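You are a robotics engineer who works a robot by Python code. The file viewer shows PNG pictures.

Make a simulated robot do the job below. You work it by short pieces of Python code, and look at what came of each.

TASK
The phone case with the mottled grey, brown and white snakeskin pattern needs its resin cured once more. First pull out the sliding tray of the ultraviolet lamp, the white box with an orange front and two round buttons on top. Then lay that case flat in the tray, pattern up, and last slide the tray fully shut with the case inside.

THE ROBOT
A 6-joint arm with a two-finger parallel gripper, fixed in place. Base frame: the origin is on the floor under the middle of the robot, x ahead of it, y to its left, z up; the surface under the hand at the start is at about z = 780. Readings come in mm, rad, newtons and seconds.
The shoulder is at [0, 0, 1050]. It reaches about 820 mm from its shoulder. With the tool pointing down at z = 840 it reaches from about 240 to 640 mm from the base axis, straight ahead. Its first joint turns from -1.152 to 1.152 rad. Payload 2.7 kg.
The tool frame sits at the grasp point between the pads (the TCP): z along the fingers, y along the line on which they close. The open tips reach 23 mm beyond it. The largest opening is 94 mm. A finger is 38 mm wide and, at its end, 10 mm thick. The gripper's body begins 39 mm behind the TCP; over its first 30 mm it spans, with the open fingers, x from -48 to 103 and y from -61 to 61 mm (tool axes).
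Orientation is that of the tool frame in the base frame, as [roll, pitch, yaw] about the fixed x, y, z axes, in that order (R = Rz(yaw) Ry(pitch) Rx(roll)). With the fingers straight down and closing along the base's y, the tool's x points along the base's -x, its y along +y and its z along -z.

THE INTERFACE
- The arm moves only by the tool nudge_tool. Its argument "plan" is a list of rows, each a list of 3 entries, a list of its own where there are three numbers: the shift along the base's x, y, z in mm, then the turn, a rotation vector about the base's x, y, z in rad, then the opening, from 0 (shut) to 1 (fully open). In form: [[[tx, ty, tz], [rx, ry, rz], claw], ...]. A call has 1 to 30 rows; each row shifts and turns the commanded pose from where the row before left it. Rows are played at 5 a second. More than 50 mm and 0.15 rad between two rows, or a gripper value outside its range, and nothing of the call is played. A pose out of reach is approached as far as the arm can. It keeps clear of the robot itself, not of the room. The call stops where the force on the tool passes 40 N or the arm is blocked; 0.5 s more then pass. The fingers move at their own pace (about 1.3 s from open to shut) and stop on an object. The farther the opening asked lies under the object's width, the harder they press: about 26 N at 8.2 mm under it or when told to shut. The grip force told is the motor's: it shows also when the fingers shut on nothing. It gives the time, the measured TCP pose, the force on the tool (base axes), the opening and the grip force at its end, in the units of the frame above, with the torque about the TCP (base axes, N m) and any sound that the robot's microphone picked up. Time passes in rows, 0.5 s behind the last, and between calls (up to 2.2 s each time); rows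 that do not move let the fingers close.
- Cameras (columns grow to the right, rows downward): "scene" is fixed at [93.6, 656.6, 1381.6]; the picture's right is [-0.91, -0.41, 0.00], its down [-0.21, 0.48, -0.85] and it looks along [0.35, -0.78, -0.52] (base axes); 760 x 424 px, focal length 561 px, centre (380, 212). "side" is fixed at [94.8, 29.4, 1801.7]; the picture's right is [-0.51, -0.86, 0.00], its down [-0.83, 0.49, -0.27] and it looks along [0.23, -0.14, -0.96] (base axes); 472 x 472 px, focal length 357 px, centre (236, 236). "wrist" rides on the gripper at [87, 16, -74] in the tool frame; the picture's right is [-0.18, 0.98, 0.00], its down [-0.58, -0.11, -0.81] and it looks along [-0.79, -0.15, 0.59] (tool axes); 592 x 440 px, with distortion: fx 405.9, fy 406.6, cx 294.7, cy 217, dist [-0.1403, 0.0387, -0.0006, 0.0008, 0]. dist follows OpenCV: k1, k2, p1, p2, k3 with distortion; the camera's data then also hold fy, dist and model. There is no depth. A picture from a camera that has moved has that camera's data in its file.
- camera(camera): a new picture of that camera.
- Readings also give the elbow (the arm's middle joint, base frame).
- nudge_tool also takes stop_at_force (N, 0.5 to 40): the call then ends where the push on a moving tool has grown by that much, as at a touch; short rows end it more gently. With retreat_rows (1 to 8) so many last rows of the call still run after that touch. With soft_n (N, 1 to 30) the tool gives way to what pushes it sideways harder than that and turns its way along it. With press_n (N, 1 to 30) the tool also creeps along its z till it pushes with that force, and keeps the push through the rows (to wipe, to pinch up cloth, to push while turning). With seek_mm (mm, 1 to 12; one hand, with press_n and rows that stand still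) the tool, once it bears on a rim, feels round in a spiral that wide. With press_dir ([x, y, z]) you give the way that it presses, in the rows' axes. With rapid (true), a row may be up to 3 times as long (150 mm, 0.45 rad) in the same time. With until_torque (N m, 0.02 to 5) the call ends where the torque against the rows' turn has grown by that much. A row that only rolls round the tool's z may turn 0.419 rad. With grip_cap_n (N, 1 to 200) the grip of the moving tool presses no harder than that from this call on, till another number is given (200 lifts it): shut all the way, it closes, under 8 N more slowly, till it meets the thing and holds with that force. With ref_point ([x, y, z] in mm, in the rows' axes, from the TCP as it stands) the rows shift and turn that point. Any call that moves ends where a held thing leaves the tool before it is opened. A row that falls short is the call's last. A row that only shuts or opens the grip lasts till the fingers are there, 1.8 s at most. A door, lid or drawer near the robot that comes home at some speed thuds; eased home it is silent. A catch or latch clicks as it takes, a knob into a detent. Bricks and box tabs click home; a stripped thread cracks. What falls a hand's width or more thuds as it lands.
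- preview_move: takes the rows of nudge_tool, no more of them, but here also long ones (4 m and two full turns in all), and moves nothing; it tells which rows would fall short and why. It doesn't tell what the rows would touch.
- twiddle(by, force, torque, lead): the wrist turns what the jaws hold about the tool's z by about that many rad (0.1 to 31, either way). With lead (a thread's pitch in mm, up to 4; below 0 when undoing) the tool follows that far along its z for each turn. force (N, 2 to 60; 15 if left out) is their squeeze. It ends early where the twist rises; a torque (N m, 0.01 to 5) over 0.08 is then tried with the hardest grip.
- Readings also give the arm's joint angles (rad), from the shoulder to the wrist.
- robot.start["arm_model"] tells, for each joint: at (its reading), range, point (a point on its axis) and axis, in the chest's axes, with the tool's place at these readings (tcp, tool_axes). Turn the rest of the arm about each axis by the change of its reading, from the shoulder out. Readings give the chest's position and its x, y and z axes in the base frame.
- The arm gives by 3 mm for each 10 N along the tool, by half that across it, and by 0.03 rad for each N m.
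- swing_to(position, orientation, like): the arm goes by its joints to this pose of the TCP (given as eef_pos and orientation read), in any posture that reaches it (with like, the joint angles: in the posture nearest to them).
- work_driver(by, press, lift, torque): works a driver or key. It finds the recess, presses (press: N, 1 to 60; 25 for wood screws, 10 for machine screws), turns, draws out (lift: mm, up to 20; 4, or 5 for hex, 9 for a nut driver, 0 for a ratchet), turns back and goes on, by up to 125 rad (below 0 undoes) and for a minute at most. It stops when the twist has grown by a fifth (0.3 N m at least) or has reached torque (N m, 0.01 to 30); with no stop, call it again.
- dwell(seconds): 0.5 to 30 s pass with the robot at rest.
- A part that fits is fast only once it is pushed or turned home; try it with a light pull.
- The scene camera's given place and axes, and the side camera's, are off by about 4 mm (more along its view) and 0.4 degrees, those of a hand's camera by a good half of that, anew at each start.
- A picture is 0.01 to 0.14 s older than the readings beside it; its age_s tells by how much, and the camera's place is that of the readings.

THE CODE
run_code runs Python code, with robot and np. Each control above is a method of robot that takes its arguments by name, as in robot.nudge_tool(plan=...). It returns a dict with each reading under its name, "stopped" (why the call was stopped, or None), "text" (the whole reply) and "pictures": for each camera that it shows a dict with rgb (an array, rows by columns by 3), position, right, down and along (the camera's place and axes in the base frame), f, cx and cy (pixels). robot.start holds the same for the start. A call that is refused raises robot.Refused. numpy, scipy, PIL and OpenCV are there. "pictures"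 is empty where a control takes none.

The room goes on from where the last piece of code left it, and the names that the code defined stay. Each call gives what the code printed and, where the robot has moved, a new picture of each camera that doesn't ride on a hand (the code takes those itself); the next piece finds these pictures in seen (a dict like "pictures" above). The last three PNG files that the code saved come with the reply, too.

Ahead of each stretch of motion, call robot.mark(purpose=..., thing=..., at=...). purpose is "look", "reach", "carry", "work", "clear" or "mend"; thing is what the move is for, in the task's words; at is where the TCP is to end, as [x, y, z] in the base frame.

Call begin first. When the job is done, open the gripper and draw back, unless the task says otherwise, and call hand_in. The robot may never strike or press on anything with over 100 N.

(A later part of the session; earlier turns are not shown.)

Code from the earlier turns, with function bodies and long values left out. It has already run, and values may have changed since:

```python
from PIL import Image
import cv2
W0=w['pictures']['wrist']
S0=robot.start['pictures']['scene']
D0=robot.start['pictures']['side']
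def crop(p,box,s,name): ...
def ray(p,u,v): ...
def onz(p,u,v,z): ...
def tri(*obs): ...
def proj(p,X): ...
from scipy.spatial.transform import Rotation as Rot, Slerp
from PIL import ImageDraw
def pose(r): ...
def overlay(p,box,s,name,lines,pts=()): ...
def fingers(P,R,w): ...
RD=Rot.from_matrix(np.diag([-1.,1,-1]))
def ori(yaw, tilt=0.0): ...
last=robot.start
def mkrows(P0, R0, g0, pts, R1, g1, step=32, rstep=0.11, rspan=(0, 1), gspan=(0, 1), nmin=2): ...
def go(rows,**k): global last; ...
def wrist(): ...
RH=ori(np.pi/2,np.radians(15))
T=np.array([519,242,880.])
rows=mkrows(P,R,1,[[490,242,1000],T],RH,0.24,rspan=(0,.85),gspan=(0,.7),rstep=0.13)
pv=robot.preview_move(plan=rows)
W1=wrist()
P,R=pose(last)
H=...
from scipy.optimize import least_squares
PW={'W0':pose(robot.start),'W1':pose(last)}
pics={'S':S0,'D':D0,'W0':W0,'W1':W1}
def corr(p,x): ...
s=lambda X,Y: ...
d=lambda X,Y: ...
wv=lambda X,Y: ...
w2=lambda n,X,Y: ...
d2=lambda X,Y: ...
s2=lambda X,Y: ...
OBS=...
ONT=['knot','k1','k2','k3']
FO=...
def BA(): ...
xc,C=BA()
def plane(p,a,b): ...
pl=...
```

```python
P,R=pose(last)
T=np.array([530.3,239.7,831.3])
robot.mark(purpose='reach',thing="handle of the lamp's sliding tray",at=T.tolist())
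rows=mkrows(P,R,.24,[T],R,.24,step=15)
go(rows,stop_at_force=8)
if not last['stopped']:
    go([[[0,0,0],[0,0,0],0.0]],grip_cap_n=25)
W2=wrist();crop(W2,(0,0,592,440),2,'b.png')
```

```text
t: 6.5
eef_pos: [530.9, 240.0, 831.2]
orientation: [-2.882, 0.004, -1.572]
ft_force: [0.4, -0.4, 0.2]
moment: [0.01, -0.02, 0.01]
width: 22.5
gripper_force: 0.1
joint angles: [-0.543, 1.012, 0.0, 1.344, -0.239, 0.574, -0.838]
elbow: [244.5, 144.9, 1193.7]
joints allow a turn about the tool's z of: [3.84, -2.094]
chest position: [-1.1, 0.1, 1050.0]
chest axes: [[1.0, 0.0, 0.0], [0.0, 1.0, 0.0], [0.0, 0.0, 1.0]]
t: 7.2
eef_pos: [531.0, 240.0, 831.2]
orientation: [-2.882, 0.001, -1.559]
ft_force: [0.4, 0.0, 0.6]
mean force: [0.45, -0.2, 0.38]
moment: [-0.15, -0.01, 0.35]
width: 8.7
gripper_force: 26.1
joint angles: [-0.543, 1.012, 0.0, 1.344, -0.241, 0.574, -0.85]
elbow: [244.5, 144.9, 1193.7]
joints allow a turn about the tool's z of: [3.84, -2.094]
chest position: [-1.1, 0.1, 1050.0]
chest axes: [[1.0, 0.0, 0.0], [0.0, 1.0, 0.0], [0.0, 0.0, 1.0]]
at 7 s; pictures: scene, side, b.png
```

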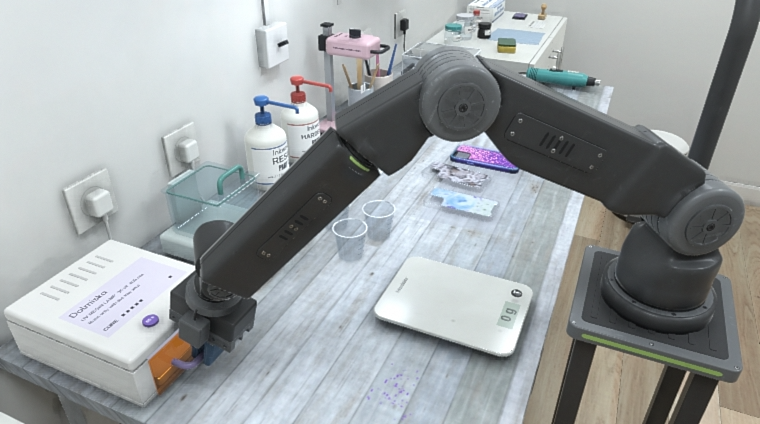

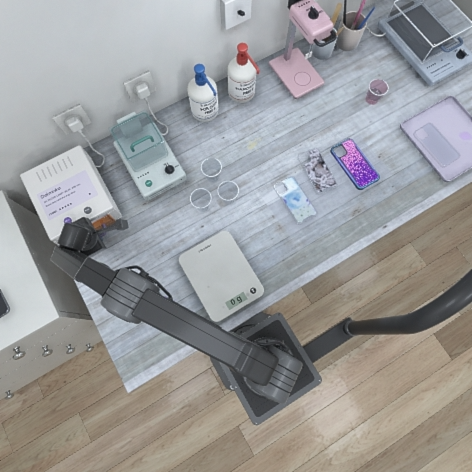

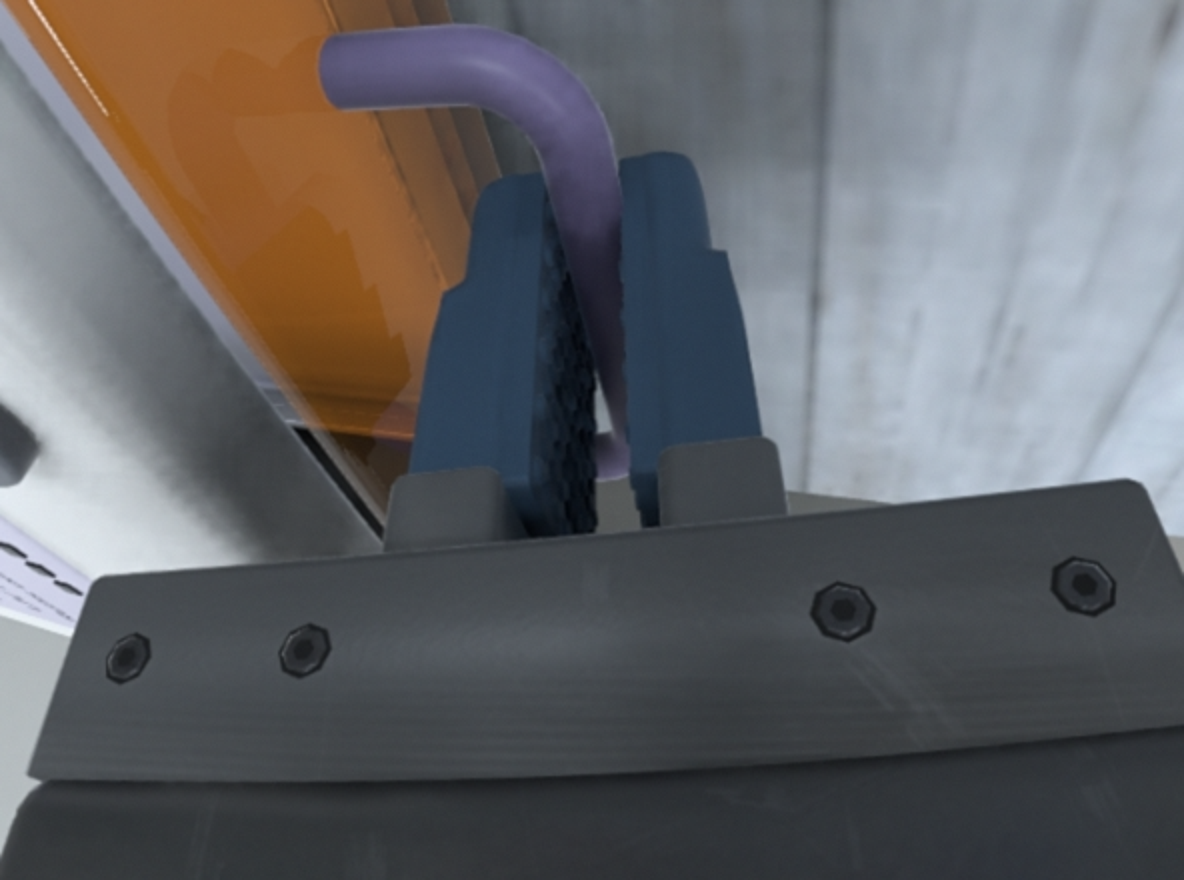

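```python
Pg,Rg=pose(last)
robot.mark(purpose='work',thing="sliding tray of the ultraviolet lamp",at=[381,239,831])
rows=[[[-10,-0.08,0],[0,0,0],0.0]]*15
go(rows,stop_at_force=9,soft_n=4)
W3=wrist();crop(W3,(0,0,592,440),2,'b.png')
S3=robot.camera(camera='scene')['pictures']['scene'];crop(S3,(0,220,400,424),3,'a.png')
```

```text
t: 13.7
eef_pos: [381.0, 238.6, 832.4]
orientation: [-2.877, 0.001, -1.556]
ft_force: [1.1, 1.6, 0.5]
moment: [0.03, -0.06, 0.55]
width: 8.6
gripper_force: 25.9
joint angles: [-0.702, 0.724, 0.0, 2.03, -0.745, 0.243, -0.169]
elbow: [178.9, 146.4, 1272.1]
joints allow a turn about the tool's z of: [3.142, -2.793]
chest position: [-1.1, 0.1, 1050.0]
chest axes: [[1.0, 0.0, 0.0], [0.0, 1.0, 0.0], [0.0, 0.0, 1.0]]
at 14 s; pictures: scene, side, b.png, a.png
```

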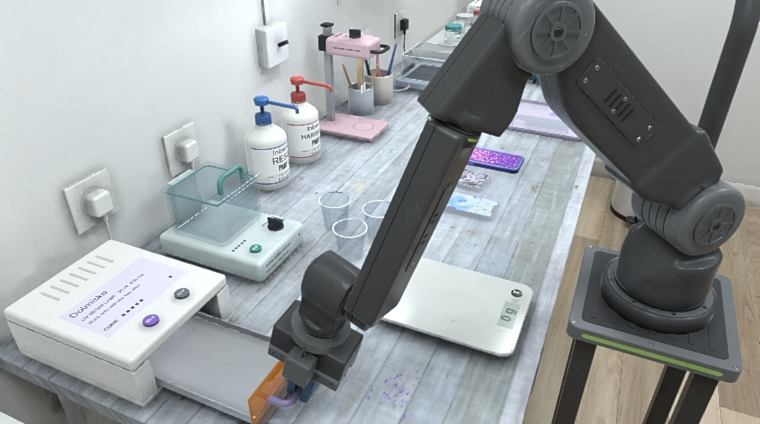

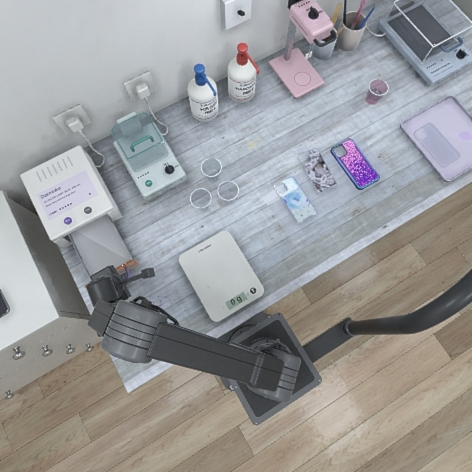

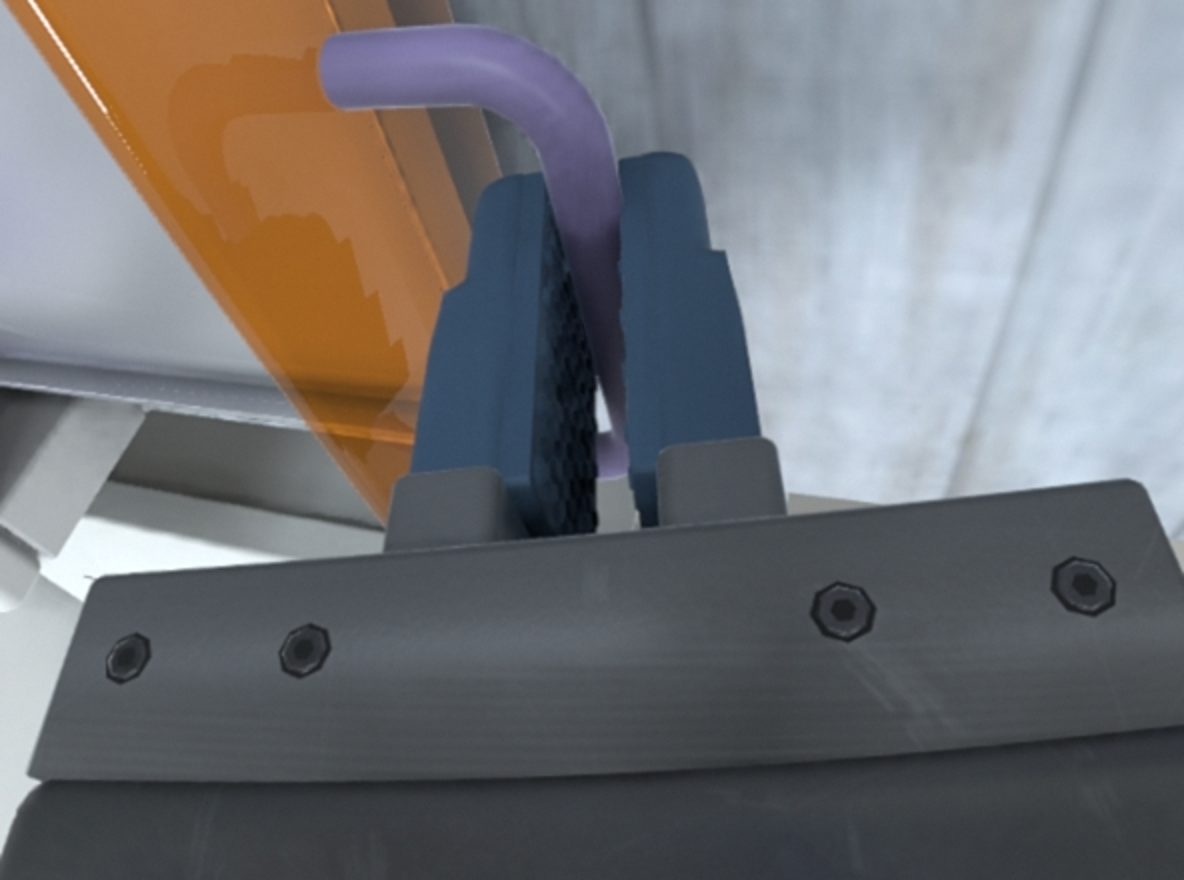

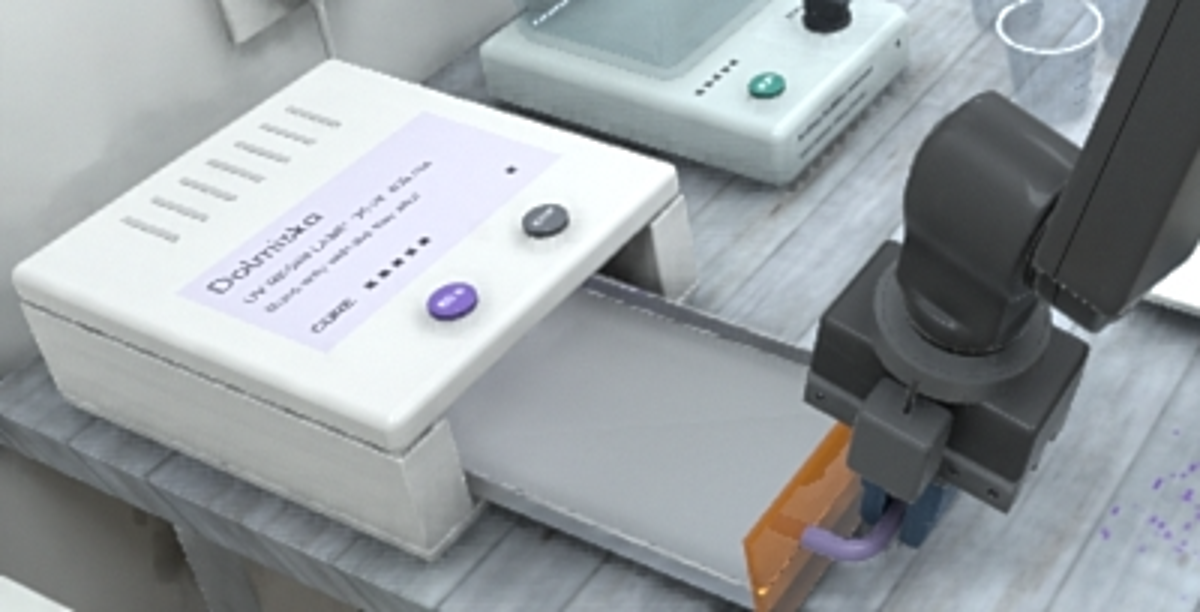

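```python
robot.mark(purpose='work',thing="sliding tray of the ultraviolet lamp",at=[346,238,832])
rows=[[[-4,0,0],[0,0,0],0.0]]*9
go(rows,stop_at_force=4,soft_n=4)
S3=robot.camera(camera='scene')['pictures']['scene'];crop(S3,(100,270,360,424),5,'a.png')
D3=robot.camera(camera='side')['pictures']['side'];crop(D3,(40,190,170,320),8,'b.png')
```

```text
t: 16.1
eef_pos: [346.9, 238.8, 830.9]
orientation: [-2.877, 0.001, -1.556]
ft_force: [1.5, 0.4, 0.6]
moment: [-0.01, -0.04, 0.58]
width: 8.6
gripper_force: 26.5
joint angles: [-0.731, 0.672, 0.0, 2.169, -1.052, 0.195, 0.173]
elbow: [162.9, 145.9, 1284.5]
joints allow a turn about the tool's z of: [2.793, -3.142]
chest position: [-1.1, 0.1, 1050.0]
chest axes: [[1.0, 0.0, 0.0], [0.0, 1.0, 0.0], [0.0, 0.0, 1.0]]
at 16 s; pictures: scene, side, a.png, b.png
```

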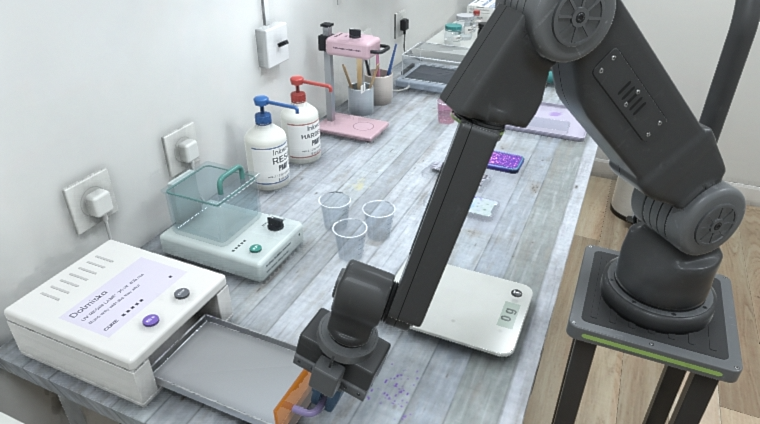

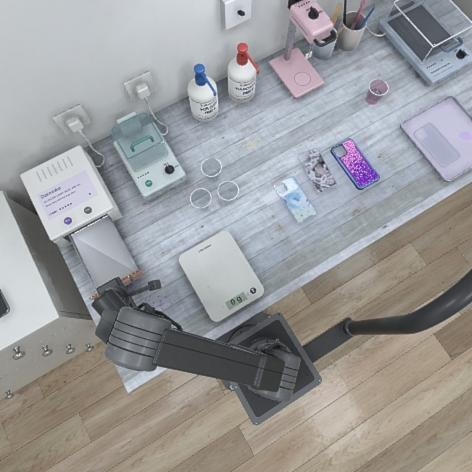

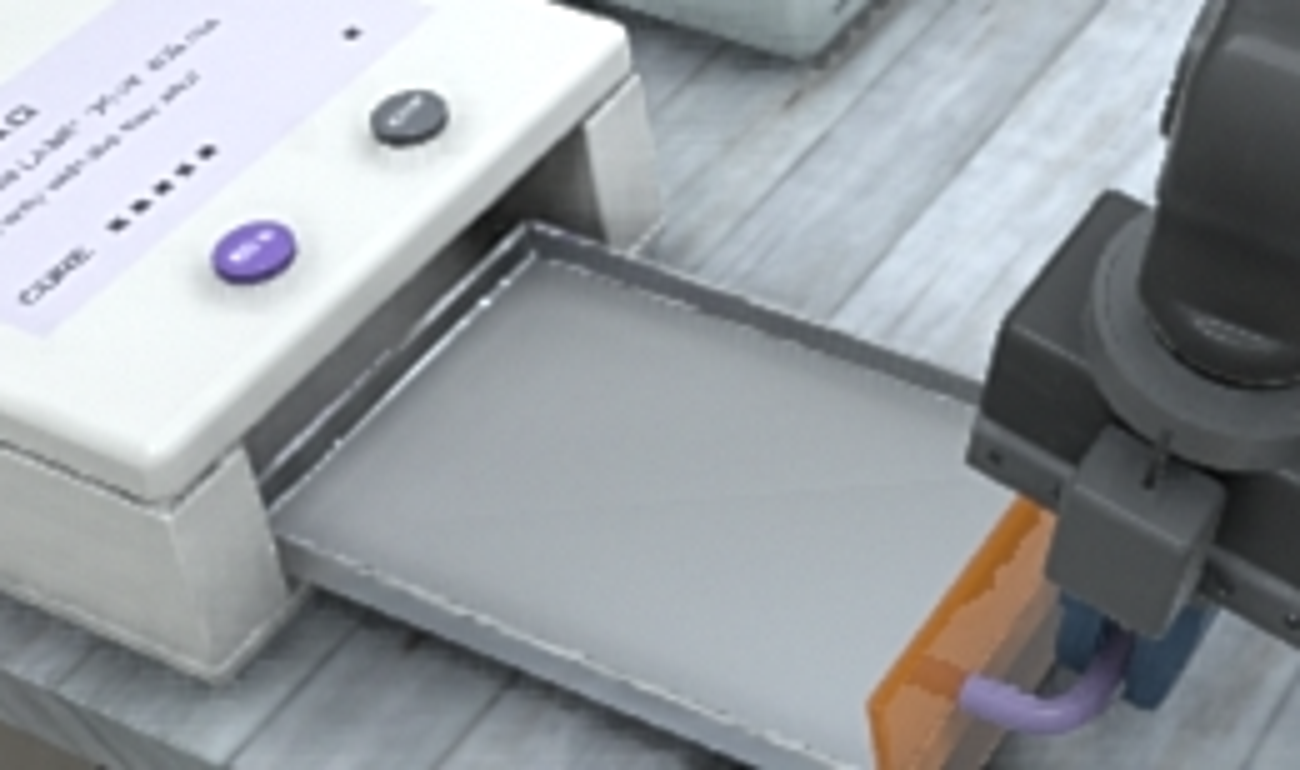

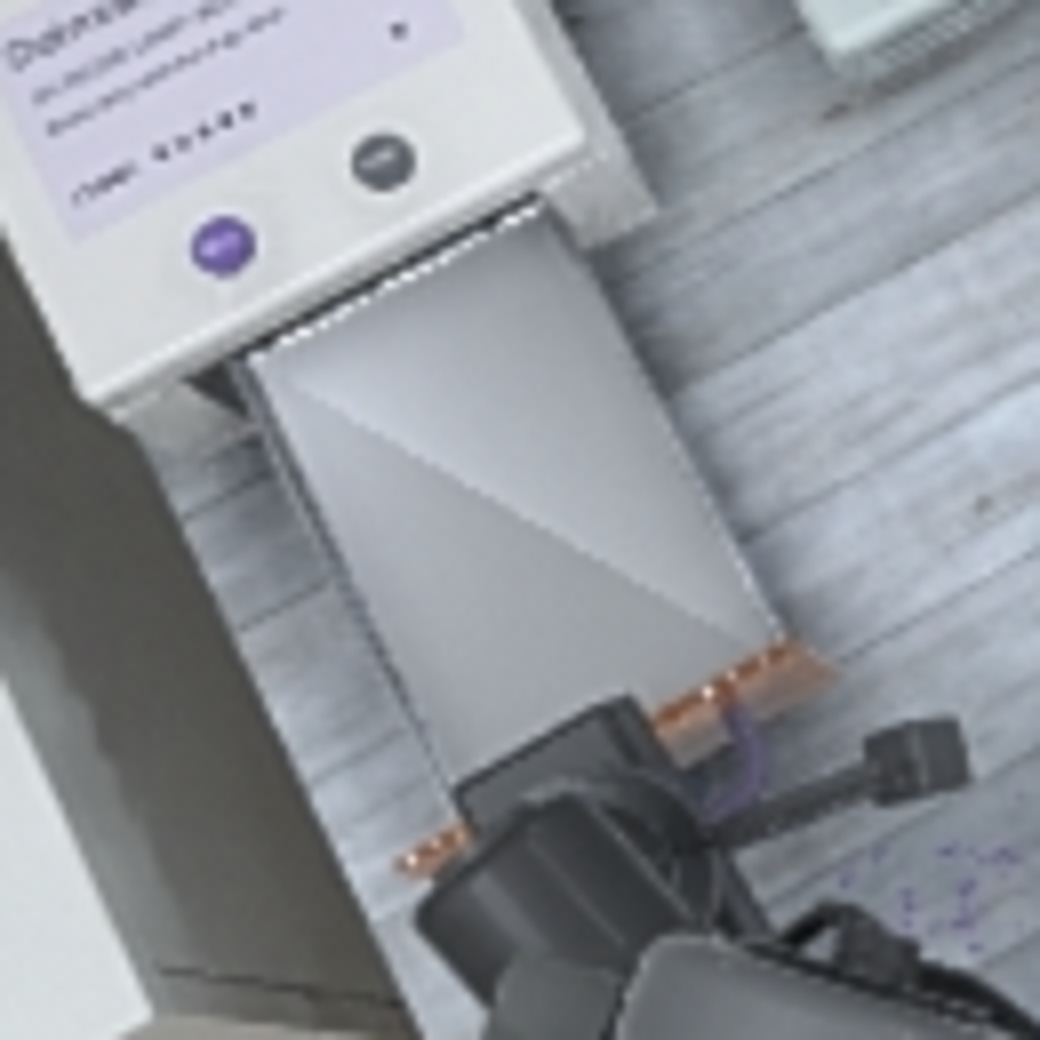

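```python
cS=lambda p:corr(p,xc[0:6]);cD=lambda p:corr(p,xc[6:12]);cW=lambda p:corr(p,xc[12:18])
a=lambda X,Y:(cS(S3),100+X/5,270+Y/5); b=lambda X,Y:(cD(D3),40+X/8,190+Y/8)
print('floor back right',tri(a(538,258),b(542,203)))
print('plate top L',tri(a(870,703),b(396,862)))
for z in(792,796,804):
    print(z,[onz(*a(*q),z).round(1) for q in[(538,258),(940,398),(528,222),(980,382),(280,535),(800,750)]])
print([onz(*b(*q),794).round(1) for q in[(542,203),(248,358),(780,640),(455,800)]])
def ortho(p,x0,x1,y0,y1,z,s=4):
    xs=np.arange(x1,x0,-1/s);ys=np.arange(y1,y0,-1/s)
    Y,X=np.meshgrid(ys,xs);G=np.stack([X.ravel(),Y.ravel(),np.full(X.size,z)],1)
    q=G-p['position'];c=np.stack([q@p['right'],q@p['down'],q@p['along']],1);x=c[:,0]/c[:,2];y=c[:,1]/c[:,2]
    if 'dist' in p:
        k1,k2,p1,p2,_=p['dist'];r2=x*x+y*y;k=1+k1*r2+k2*r2*r2
        u=p['cx']+p['f']*(x*k+2*p1*x*y+p2*(r2+2*x*x));v=p['cy']+p['fy']*(y*k+p1*(r2+2*y*y)+2*p2*x*y)
    else: u=p['cx']+p['f']*x-.5;v=p['cy']+p['f']*y-.5
    im=Image.fromarray(cv2.remap(p['rgb'],u.reshape(X.shape).astype('f4'),v.reshape(X.shape).astype('f4'),cv2.INTER_CUBIC))
    dr=ImageDraw.Draw(im)
    for xx in range(int(np.ceil(x0/20))*20,int(x1),20):
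        dr.text((2,(x1-xx)*s-5),str(xx),fill='red')
        for yy in range(int(np.ceil(y0/20))*20,int(y1),20):
            cx_,cy_=(y1-yy)*s,(x1-xx)*s;dr.line([cx_-3,cy_,cx_+3,cy_],fill='red');dr.line([cx_,cy_-3,cx_,cy_+3],fill='red')
    for yy in range(int(np.ceil(y0/20))*20,int(y1),20): dr.text(((y1-yy)*s-10,2),str(yy),fill='red')
    return im
ortho(cD(D0),280,500,-620,-280,790.5,3).save('a.png');ortho(cS(S0),280,500,-620,-280,790.5,3).save('b.png')
```

```text
floor back right (array([590.1, 179.3, 796.2]), [0.5, 0.5])
plate top L (array([379.1, 311.2, 850.4]), [0.6, 0.6])
792 [array([593.2, 175.9, 792. ]), array([450.4, 175.8, 792. ]), array([606.4, 164.2, 792. ]), array([443.3, 165.7, 792. ]), array([586.6, 292.2, 792. ]), array([418. , 292.8, 792. ])]
796 [array([589.8, 179.2, 796. ]), array([448., 179., 796.]), array([602.9, 167.5, 796. ]), array([440.9, 169. , 796. ]), array([583.2, 294.6, 796. ]), array([415.8, 295.3, 796. ])]
804 [array([583. , 185.6, 804. ]), array([443.1, 185.5, 804. ]), array([595.9, 174.1, 804. ]), array([436.1, 175.6, 804. ]), array([576.5, 299.5, 804. ]), array([411.4, 300.2, 804. ])]
[array([591.7, 179.8, 794. ]), array([592.4, 298.4, 794. ]), array([398.2, 177.4, 794. ]), array([405.6, 301.3, 794. ])]
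at 16 s; pictures: a.png, b.png
```

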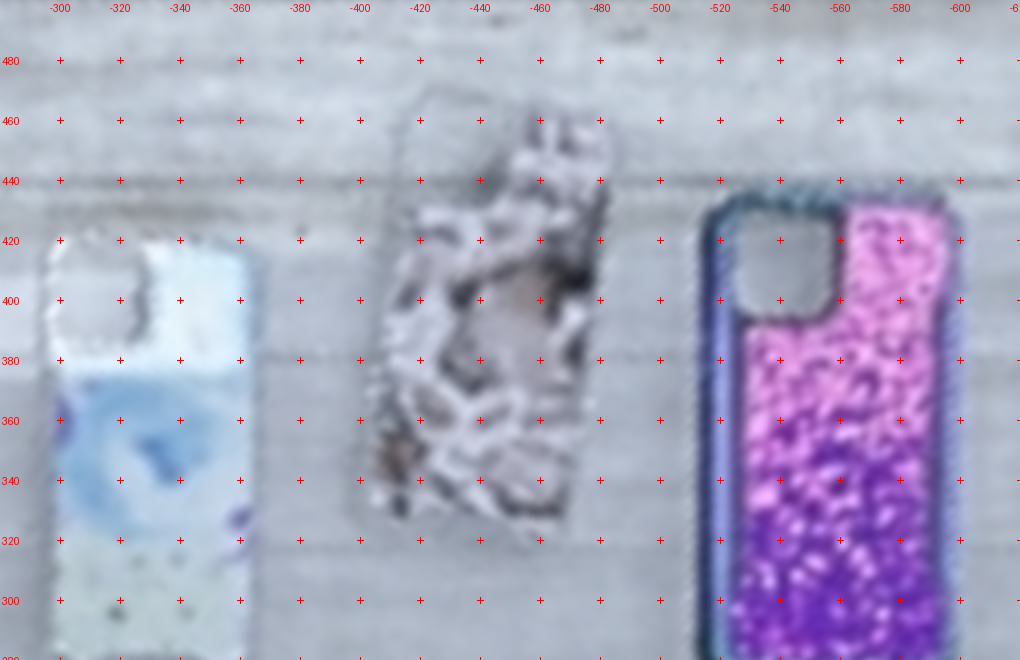

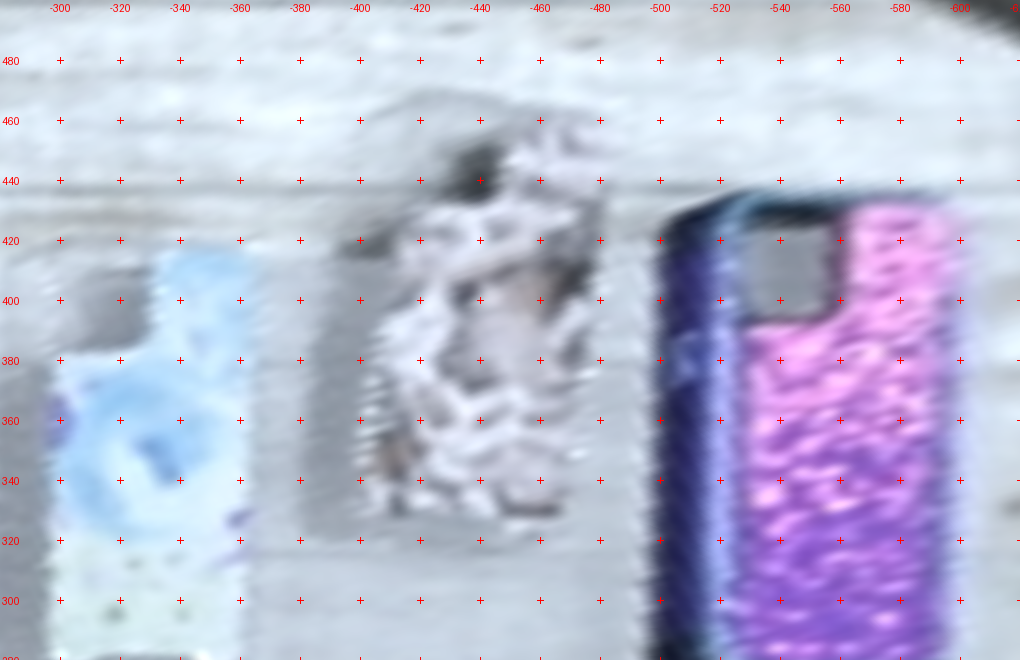

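```python
P,R=pose(last)
RC=ori(np.radians(-6.5))
T=np.array([338,-436.5,862])
rows=mkrows(P,R,.22,[P+[-25,0,95],[315,235,1000],[310,-430,990],T],RC,1.0,step=45,rstep=.13,rspan=(.1,.9),gspan=(.2,.7))
print(len(rows));print((P+np.cumsum([r[0] for r in rows],0)).round())
pv=robot.preview_move(plan=rows);print(pv['text'])
if 'every row is in reach' in pv['text']:
    robot.mark(purpose='clear',thing="handle of the lamp's sliding tray",at=P.tolist())
    go([[[0,0,0],[0,0,0],.22]])
    robot.mark(purpose='reach',thing="snakeskin phone case",at=[394,-443,805])
    go(rows)
    W4=wrist();crop(W4,(0,0,592,440),2,'a.png')
    ortho(cW(W4),300,500,-560,-330,790.5,5).save('b.png')
```

```text
20
[[ 343.  239.  845.]
 [ 337.  235.  873.]
 [ 329.  212.  908.]
 [ 325.  176.  930.]
 [ 322.  135.  943.]
 [ 320.   92.  952.]
 [ 319.   50.  958.]
 [ 319.    7.  961.]
 [ 318.  -36.  963.]
 [ 318.  -80.  963.]
 [ 318. -123.  962.]
 [ 319. -166.  959.]
 [ 319. -209.  955.]
 [ 320. -252.  949.]
 [ 322. -294.  941.]
 [ 324. -336.  931.]
 [ 326. -377.  917.]
 [ 331. -414.  897.]
 [ 335. -433.  876.]
 [ 338. -436.  862.]]
every row is in reach
t: 16.9
eef_pos: [344.7, 236.5, 831.6]
orientation: [-2.877, 0.004, -1.574]
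ft_force: [-0.4, 0.2, -0.7]
mean force: [0.23, 0.31, -0.3]
moment: [-0.02, -0.02, 0.03]
width: 20.4
gripper_force: 0.1
joint angles: [-0.731, 0.672, 0.0, 2.171, -1.054, 0.199, 0.192]
elbow: [162.9, 145.9, 1284.5]
joints allow a turn about the tool's z of: [2.793, -3.142]
chest position: [-1.1, 0.1, 1050.0]
chest axes: [[1.0, 0.0, 0.0], [0.0, 1.0, 0.0], [0.0, 0.0, 1.0]]
t: 21.3
eef_pos: [335.8, -437.1, 863.1]
orientation: [3.141, -0.002, 3.013]
ft_force: [0.0, -0.4, 0.7]
moment: [0.03, -0.01, 0.02]
width: 93.8
gripper_force: 0.0
joint angles: [0.827, 0.962, 0.0, 1.269, -0.002, 0.911, -0.7]
elbow: [189.4, -203.9, 1210.5]
joints allow a turn about the tool's z of: [3.665, -2.269]
chest position: [-1.1, 0.1, 1050.0]
chest axes: [[1.0, 0.0, 0.0], [0.0, 1.0, 0.0], [0.0, 0.0, 1.0]]
at 21 s; pictures: scene, side, a.png, b.png
```

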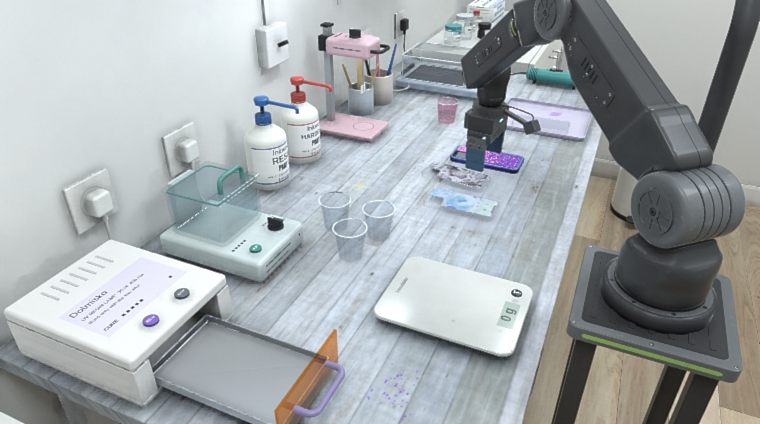

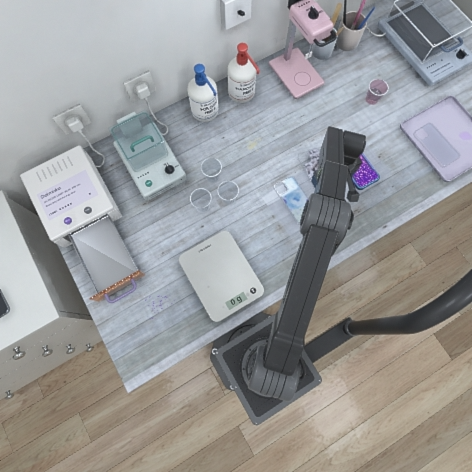

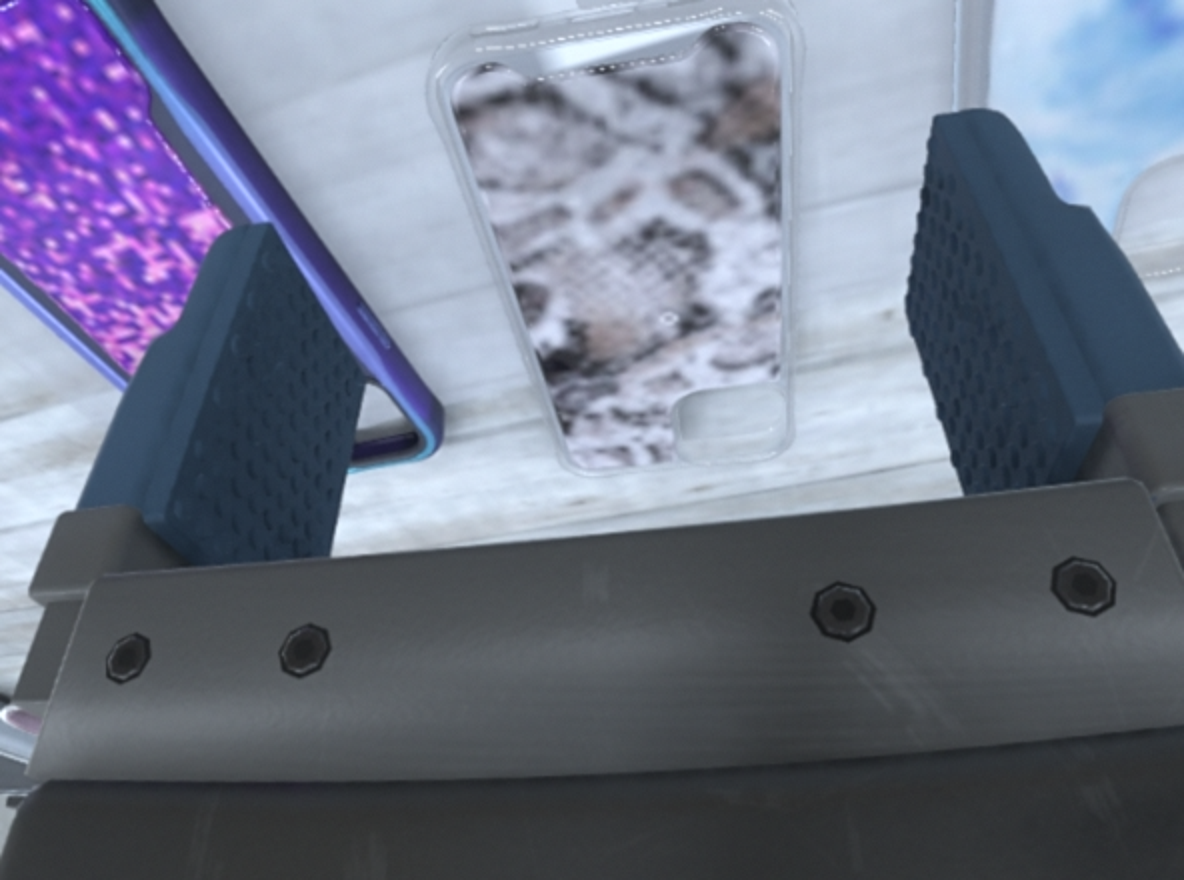

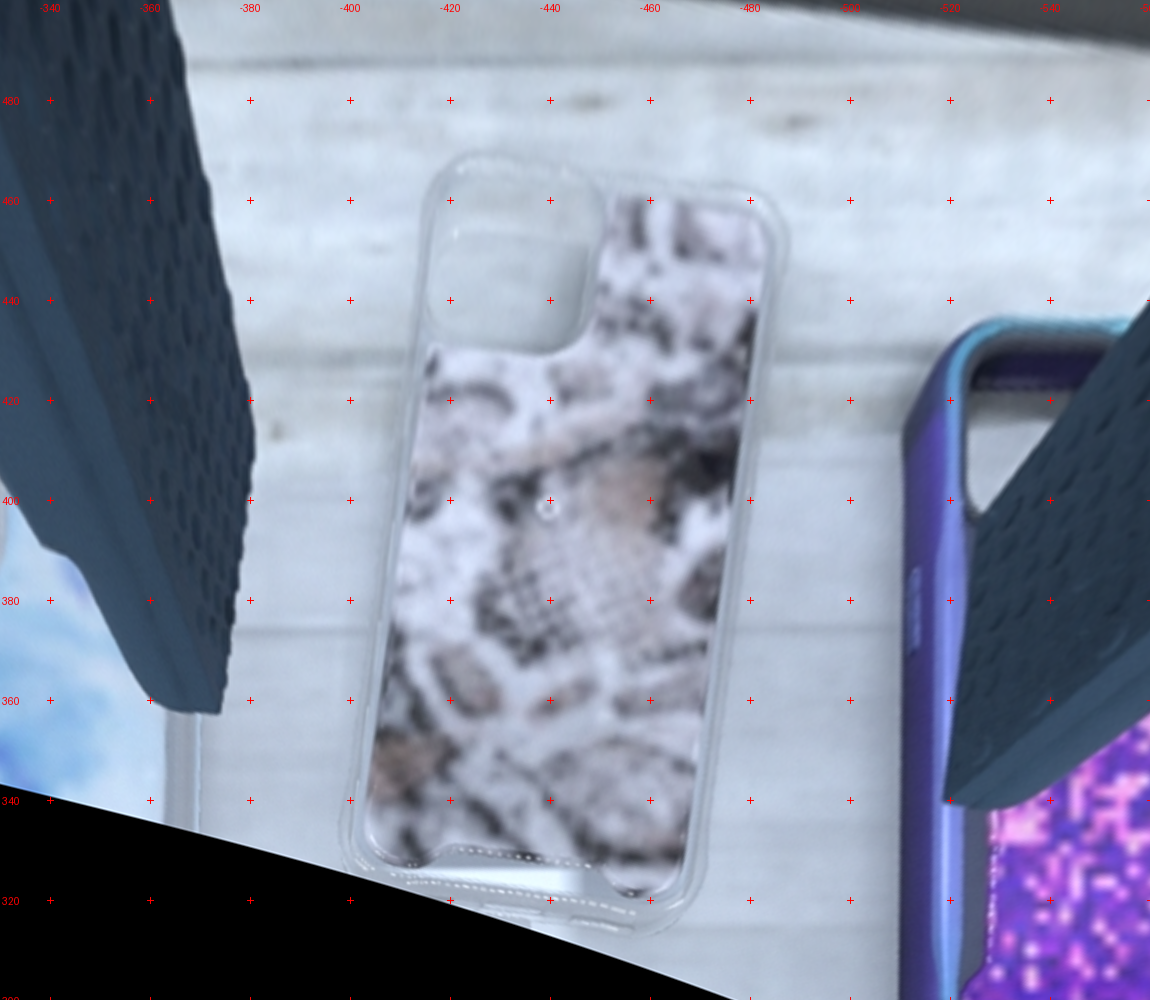

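```python
S4=seen['scene'];D4=seen['side']
P,R=pose(last)
RC=ori(-0.131)
T=np.array([391.5,-442.8,805.3])
robot.mark(purpose='reach',thing="snakeskin phone case",at=T.tolist())
rows=mkrows(P,R,1,[T+[0,0,45],T+[0,0,30],T],RC,.95,step=16)
go(rows)
print(len(rows))
W5=wrist();crop(W5,(0,0,592,440),2,'a.png')
if not last['stopped'] and np.linalg.norm(last['ft_force'])<4 and last['eef_pos'][2]<807:
    go([[[0,0,0],[0,0,0],0.0]],grip_cap_n=14)
    W6=wrist();crop(W6,(0,0,592,440),2,'b.png')
crop(S4,(130,290,370,424),5,'c.png')
```

```text
t: 23.2
eef_pos: [392.8, -443.9, 804.7]
orientation: [3.141, -0.003, 3.007]
ft_force: [-0.8, -1.4, -0.8]
moment: [-0.01, -0.01, -0.02]
width: 90.6
gripper_force: 0.1
joint angles: [0.763, 1.222, 0.0, 0.948, -0.002, 0.974, -0.627]
elbow: [224.2, -211.1, 1135.0]
joints allow a turn about the tool's z of: [3.491, -2.269]
chest position: [-1.1, 0.1, 1050.0]
chest axes: [[1.0, 0.0, 0.0], [0.0, 1.0, 0.0], [0.0, 0.0, 1.0]]
8
t: 24.5
eef_pos: [393.0, -443.9, 804.8]
orientation: [3.14, 0.003, 3.007]
ft_force: [-0.2, -0.1, -0.2]
mean force: [-0.01, 0.1, 0.09]
moment: [0.0, -0.01, -0.03]
width: 75.1
gripper_force: 12.5
joint angles: [0.764, 1.22, 0.0, 0.949, 0.005, 0.97, -0.634]
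elbow: [223.1, -214.6, 1130.6]
joints allow a turn about the tool's z of: [3.491, -2.269]
chest position: [-1.1, 0.1, 1050.0]
chest axes: [[1.0, 0.0, 0.0], [0.0, 1.0, 0.0], [0.0, 0.0, 1.0]]
at 25 s; pictures: scene, side, a.png, b.png, c.png
```

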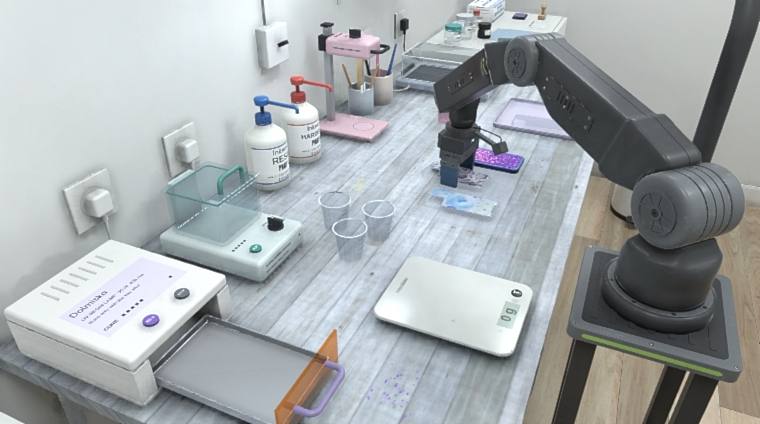

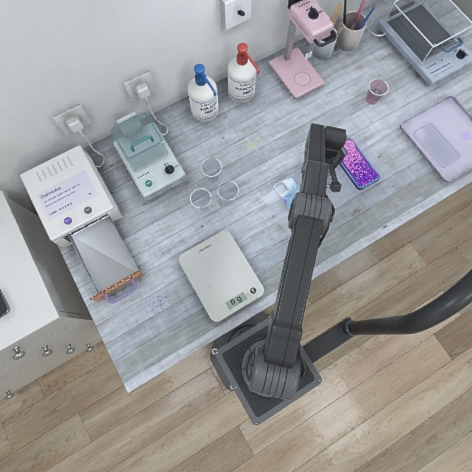

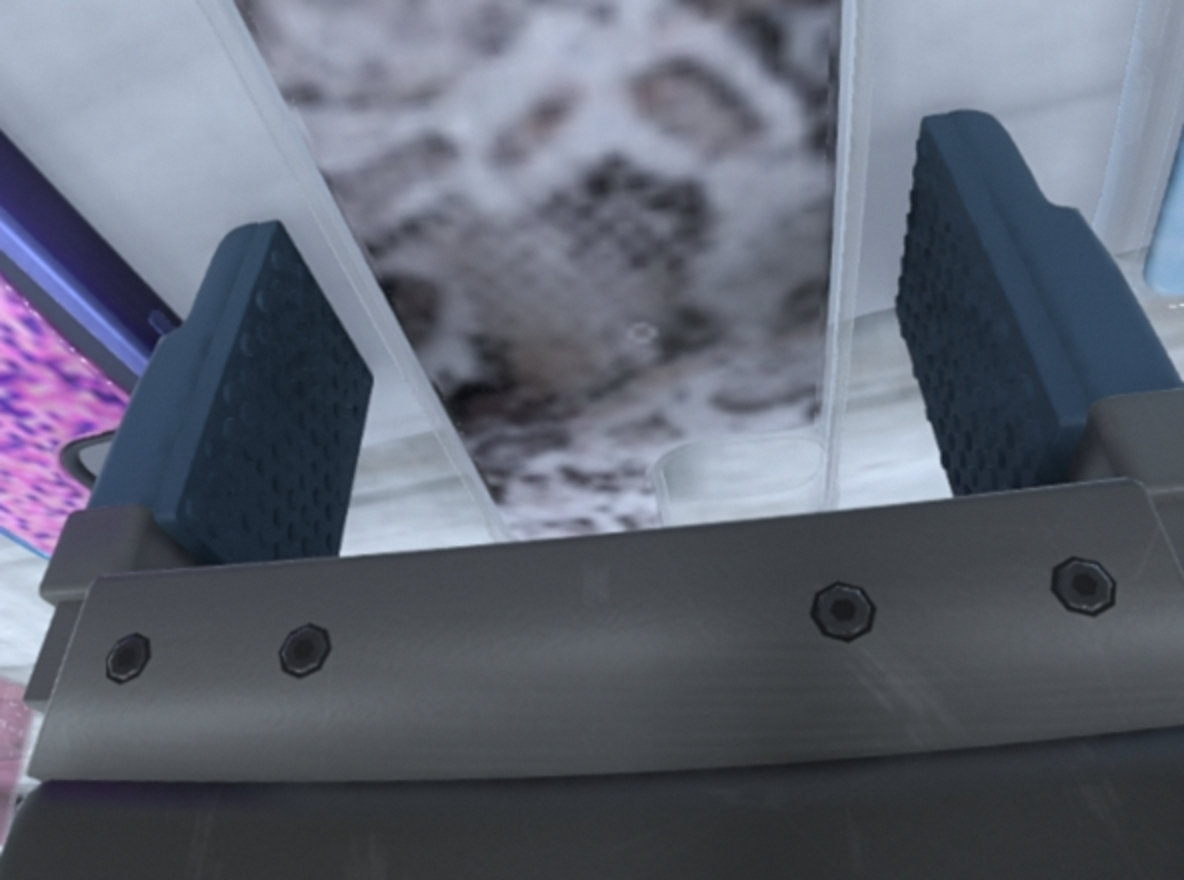

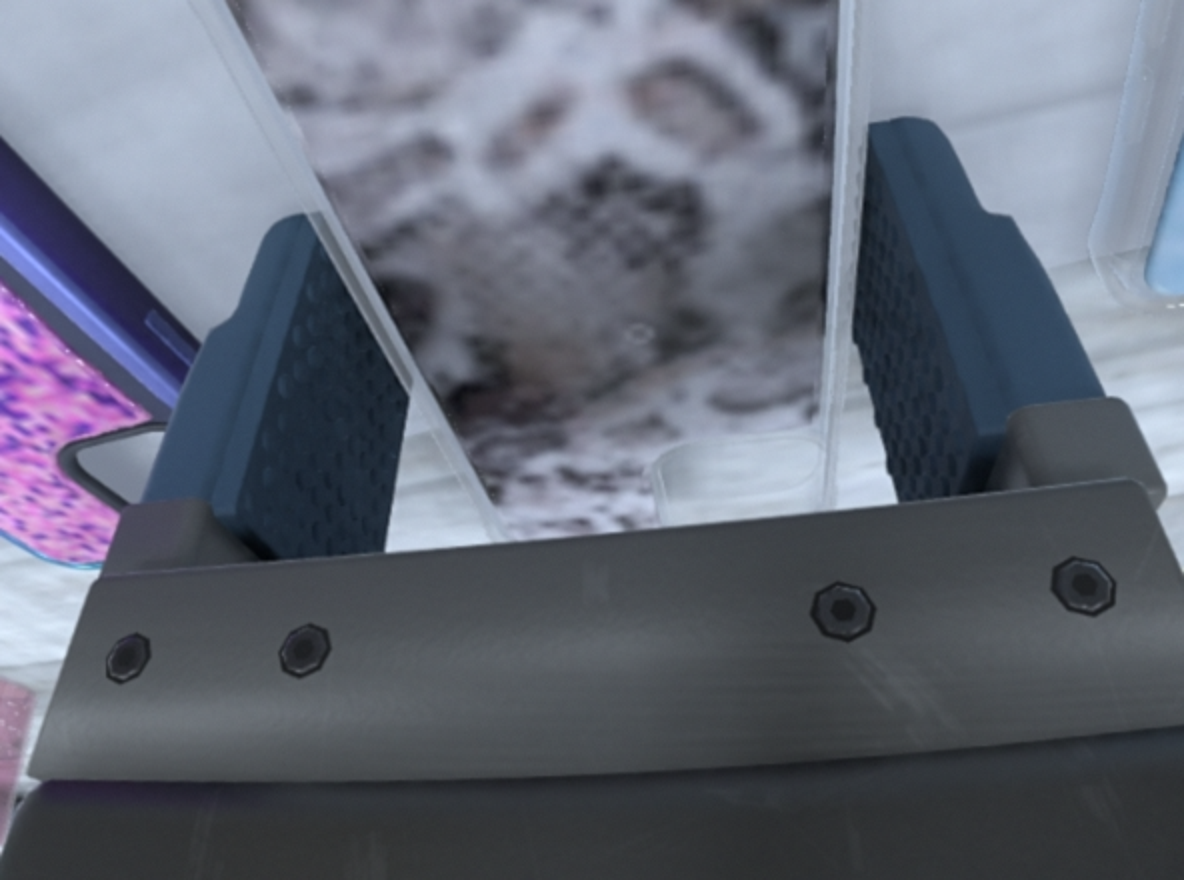

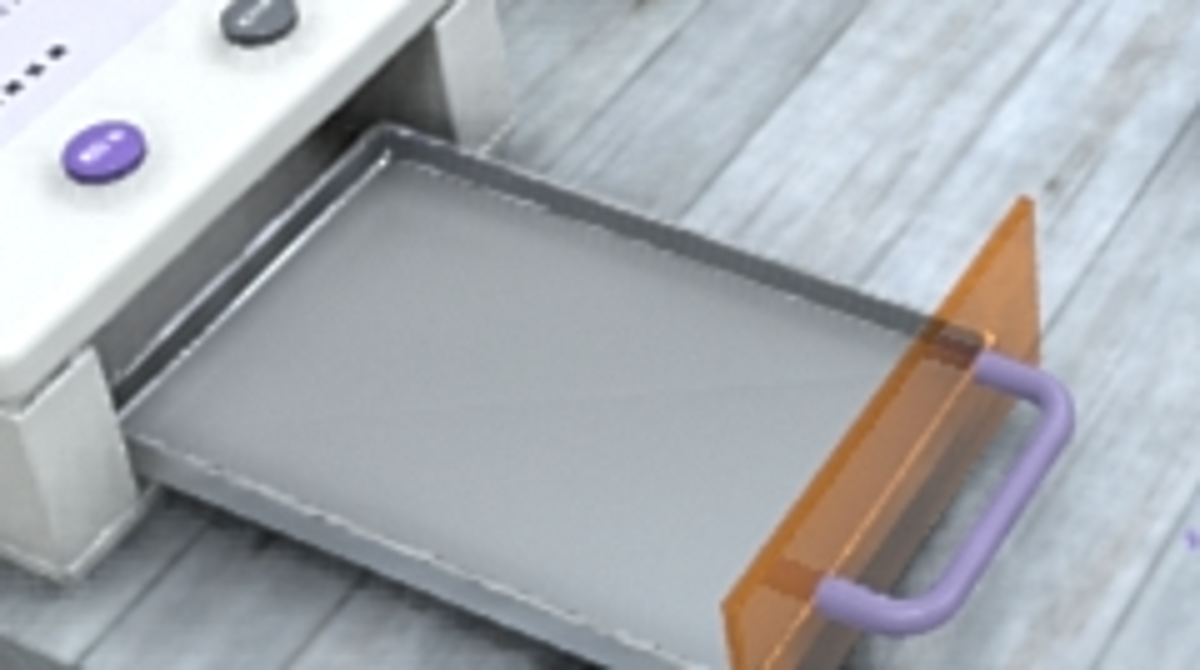

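```python
ims=[ortho(cD(D4),330,620,140,340,804,3),ortho(cS(S4),330,620,140,340,804,3)]
im=Image.new('RGB',(1200,870));im.paste(ims[0],(0,0));im.paste(ims[1],(600,0));im.save('a.png')
ims=[ortho(cD(D4),330,620,140,340,852,3),ortho(cS(S4),330,620,140,340,852,3)]
im=Image.new('RGB',(1200,870));im.paste(ims[0],(0,0));im.paste(ims[1],(600,0));im.save('b.png')
```

```text
at 25 s; pictures: a.png, b.png
```

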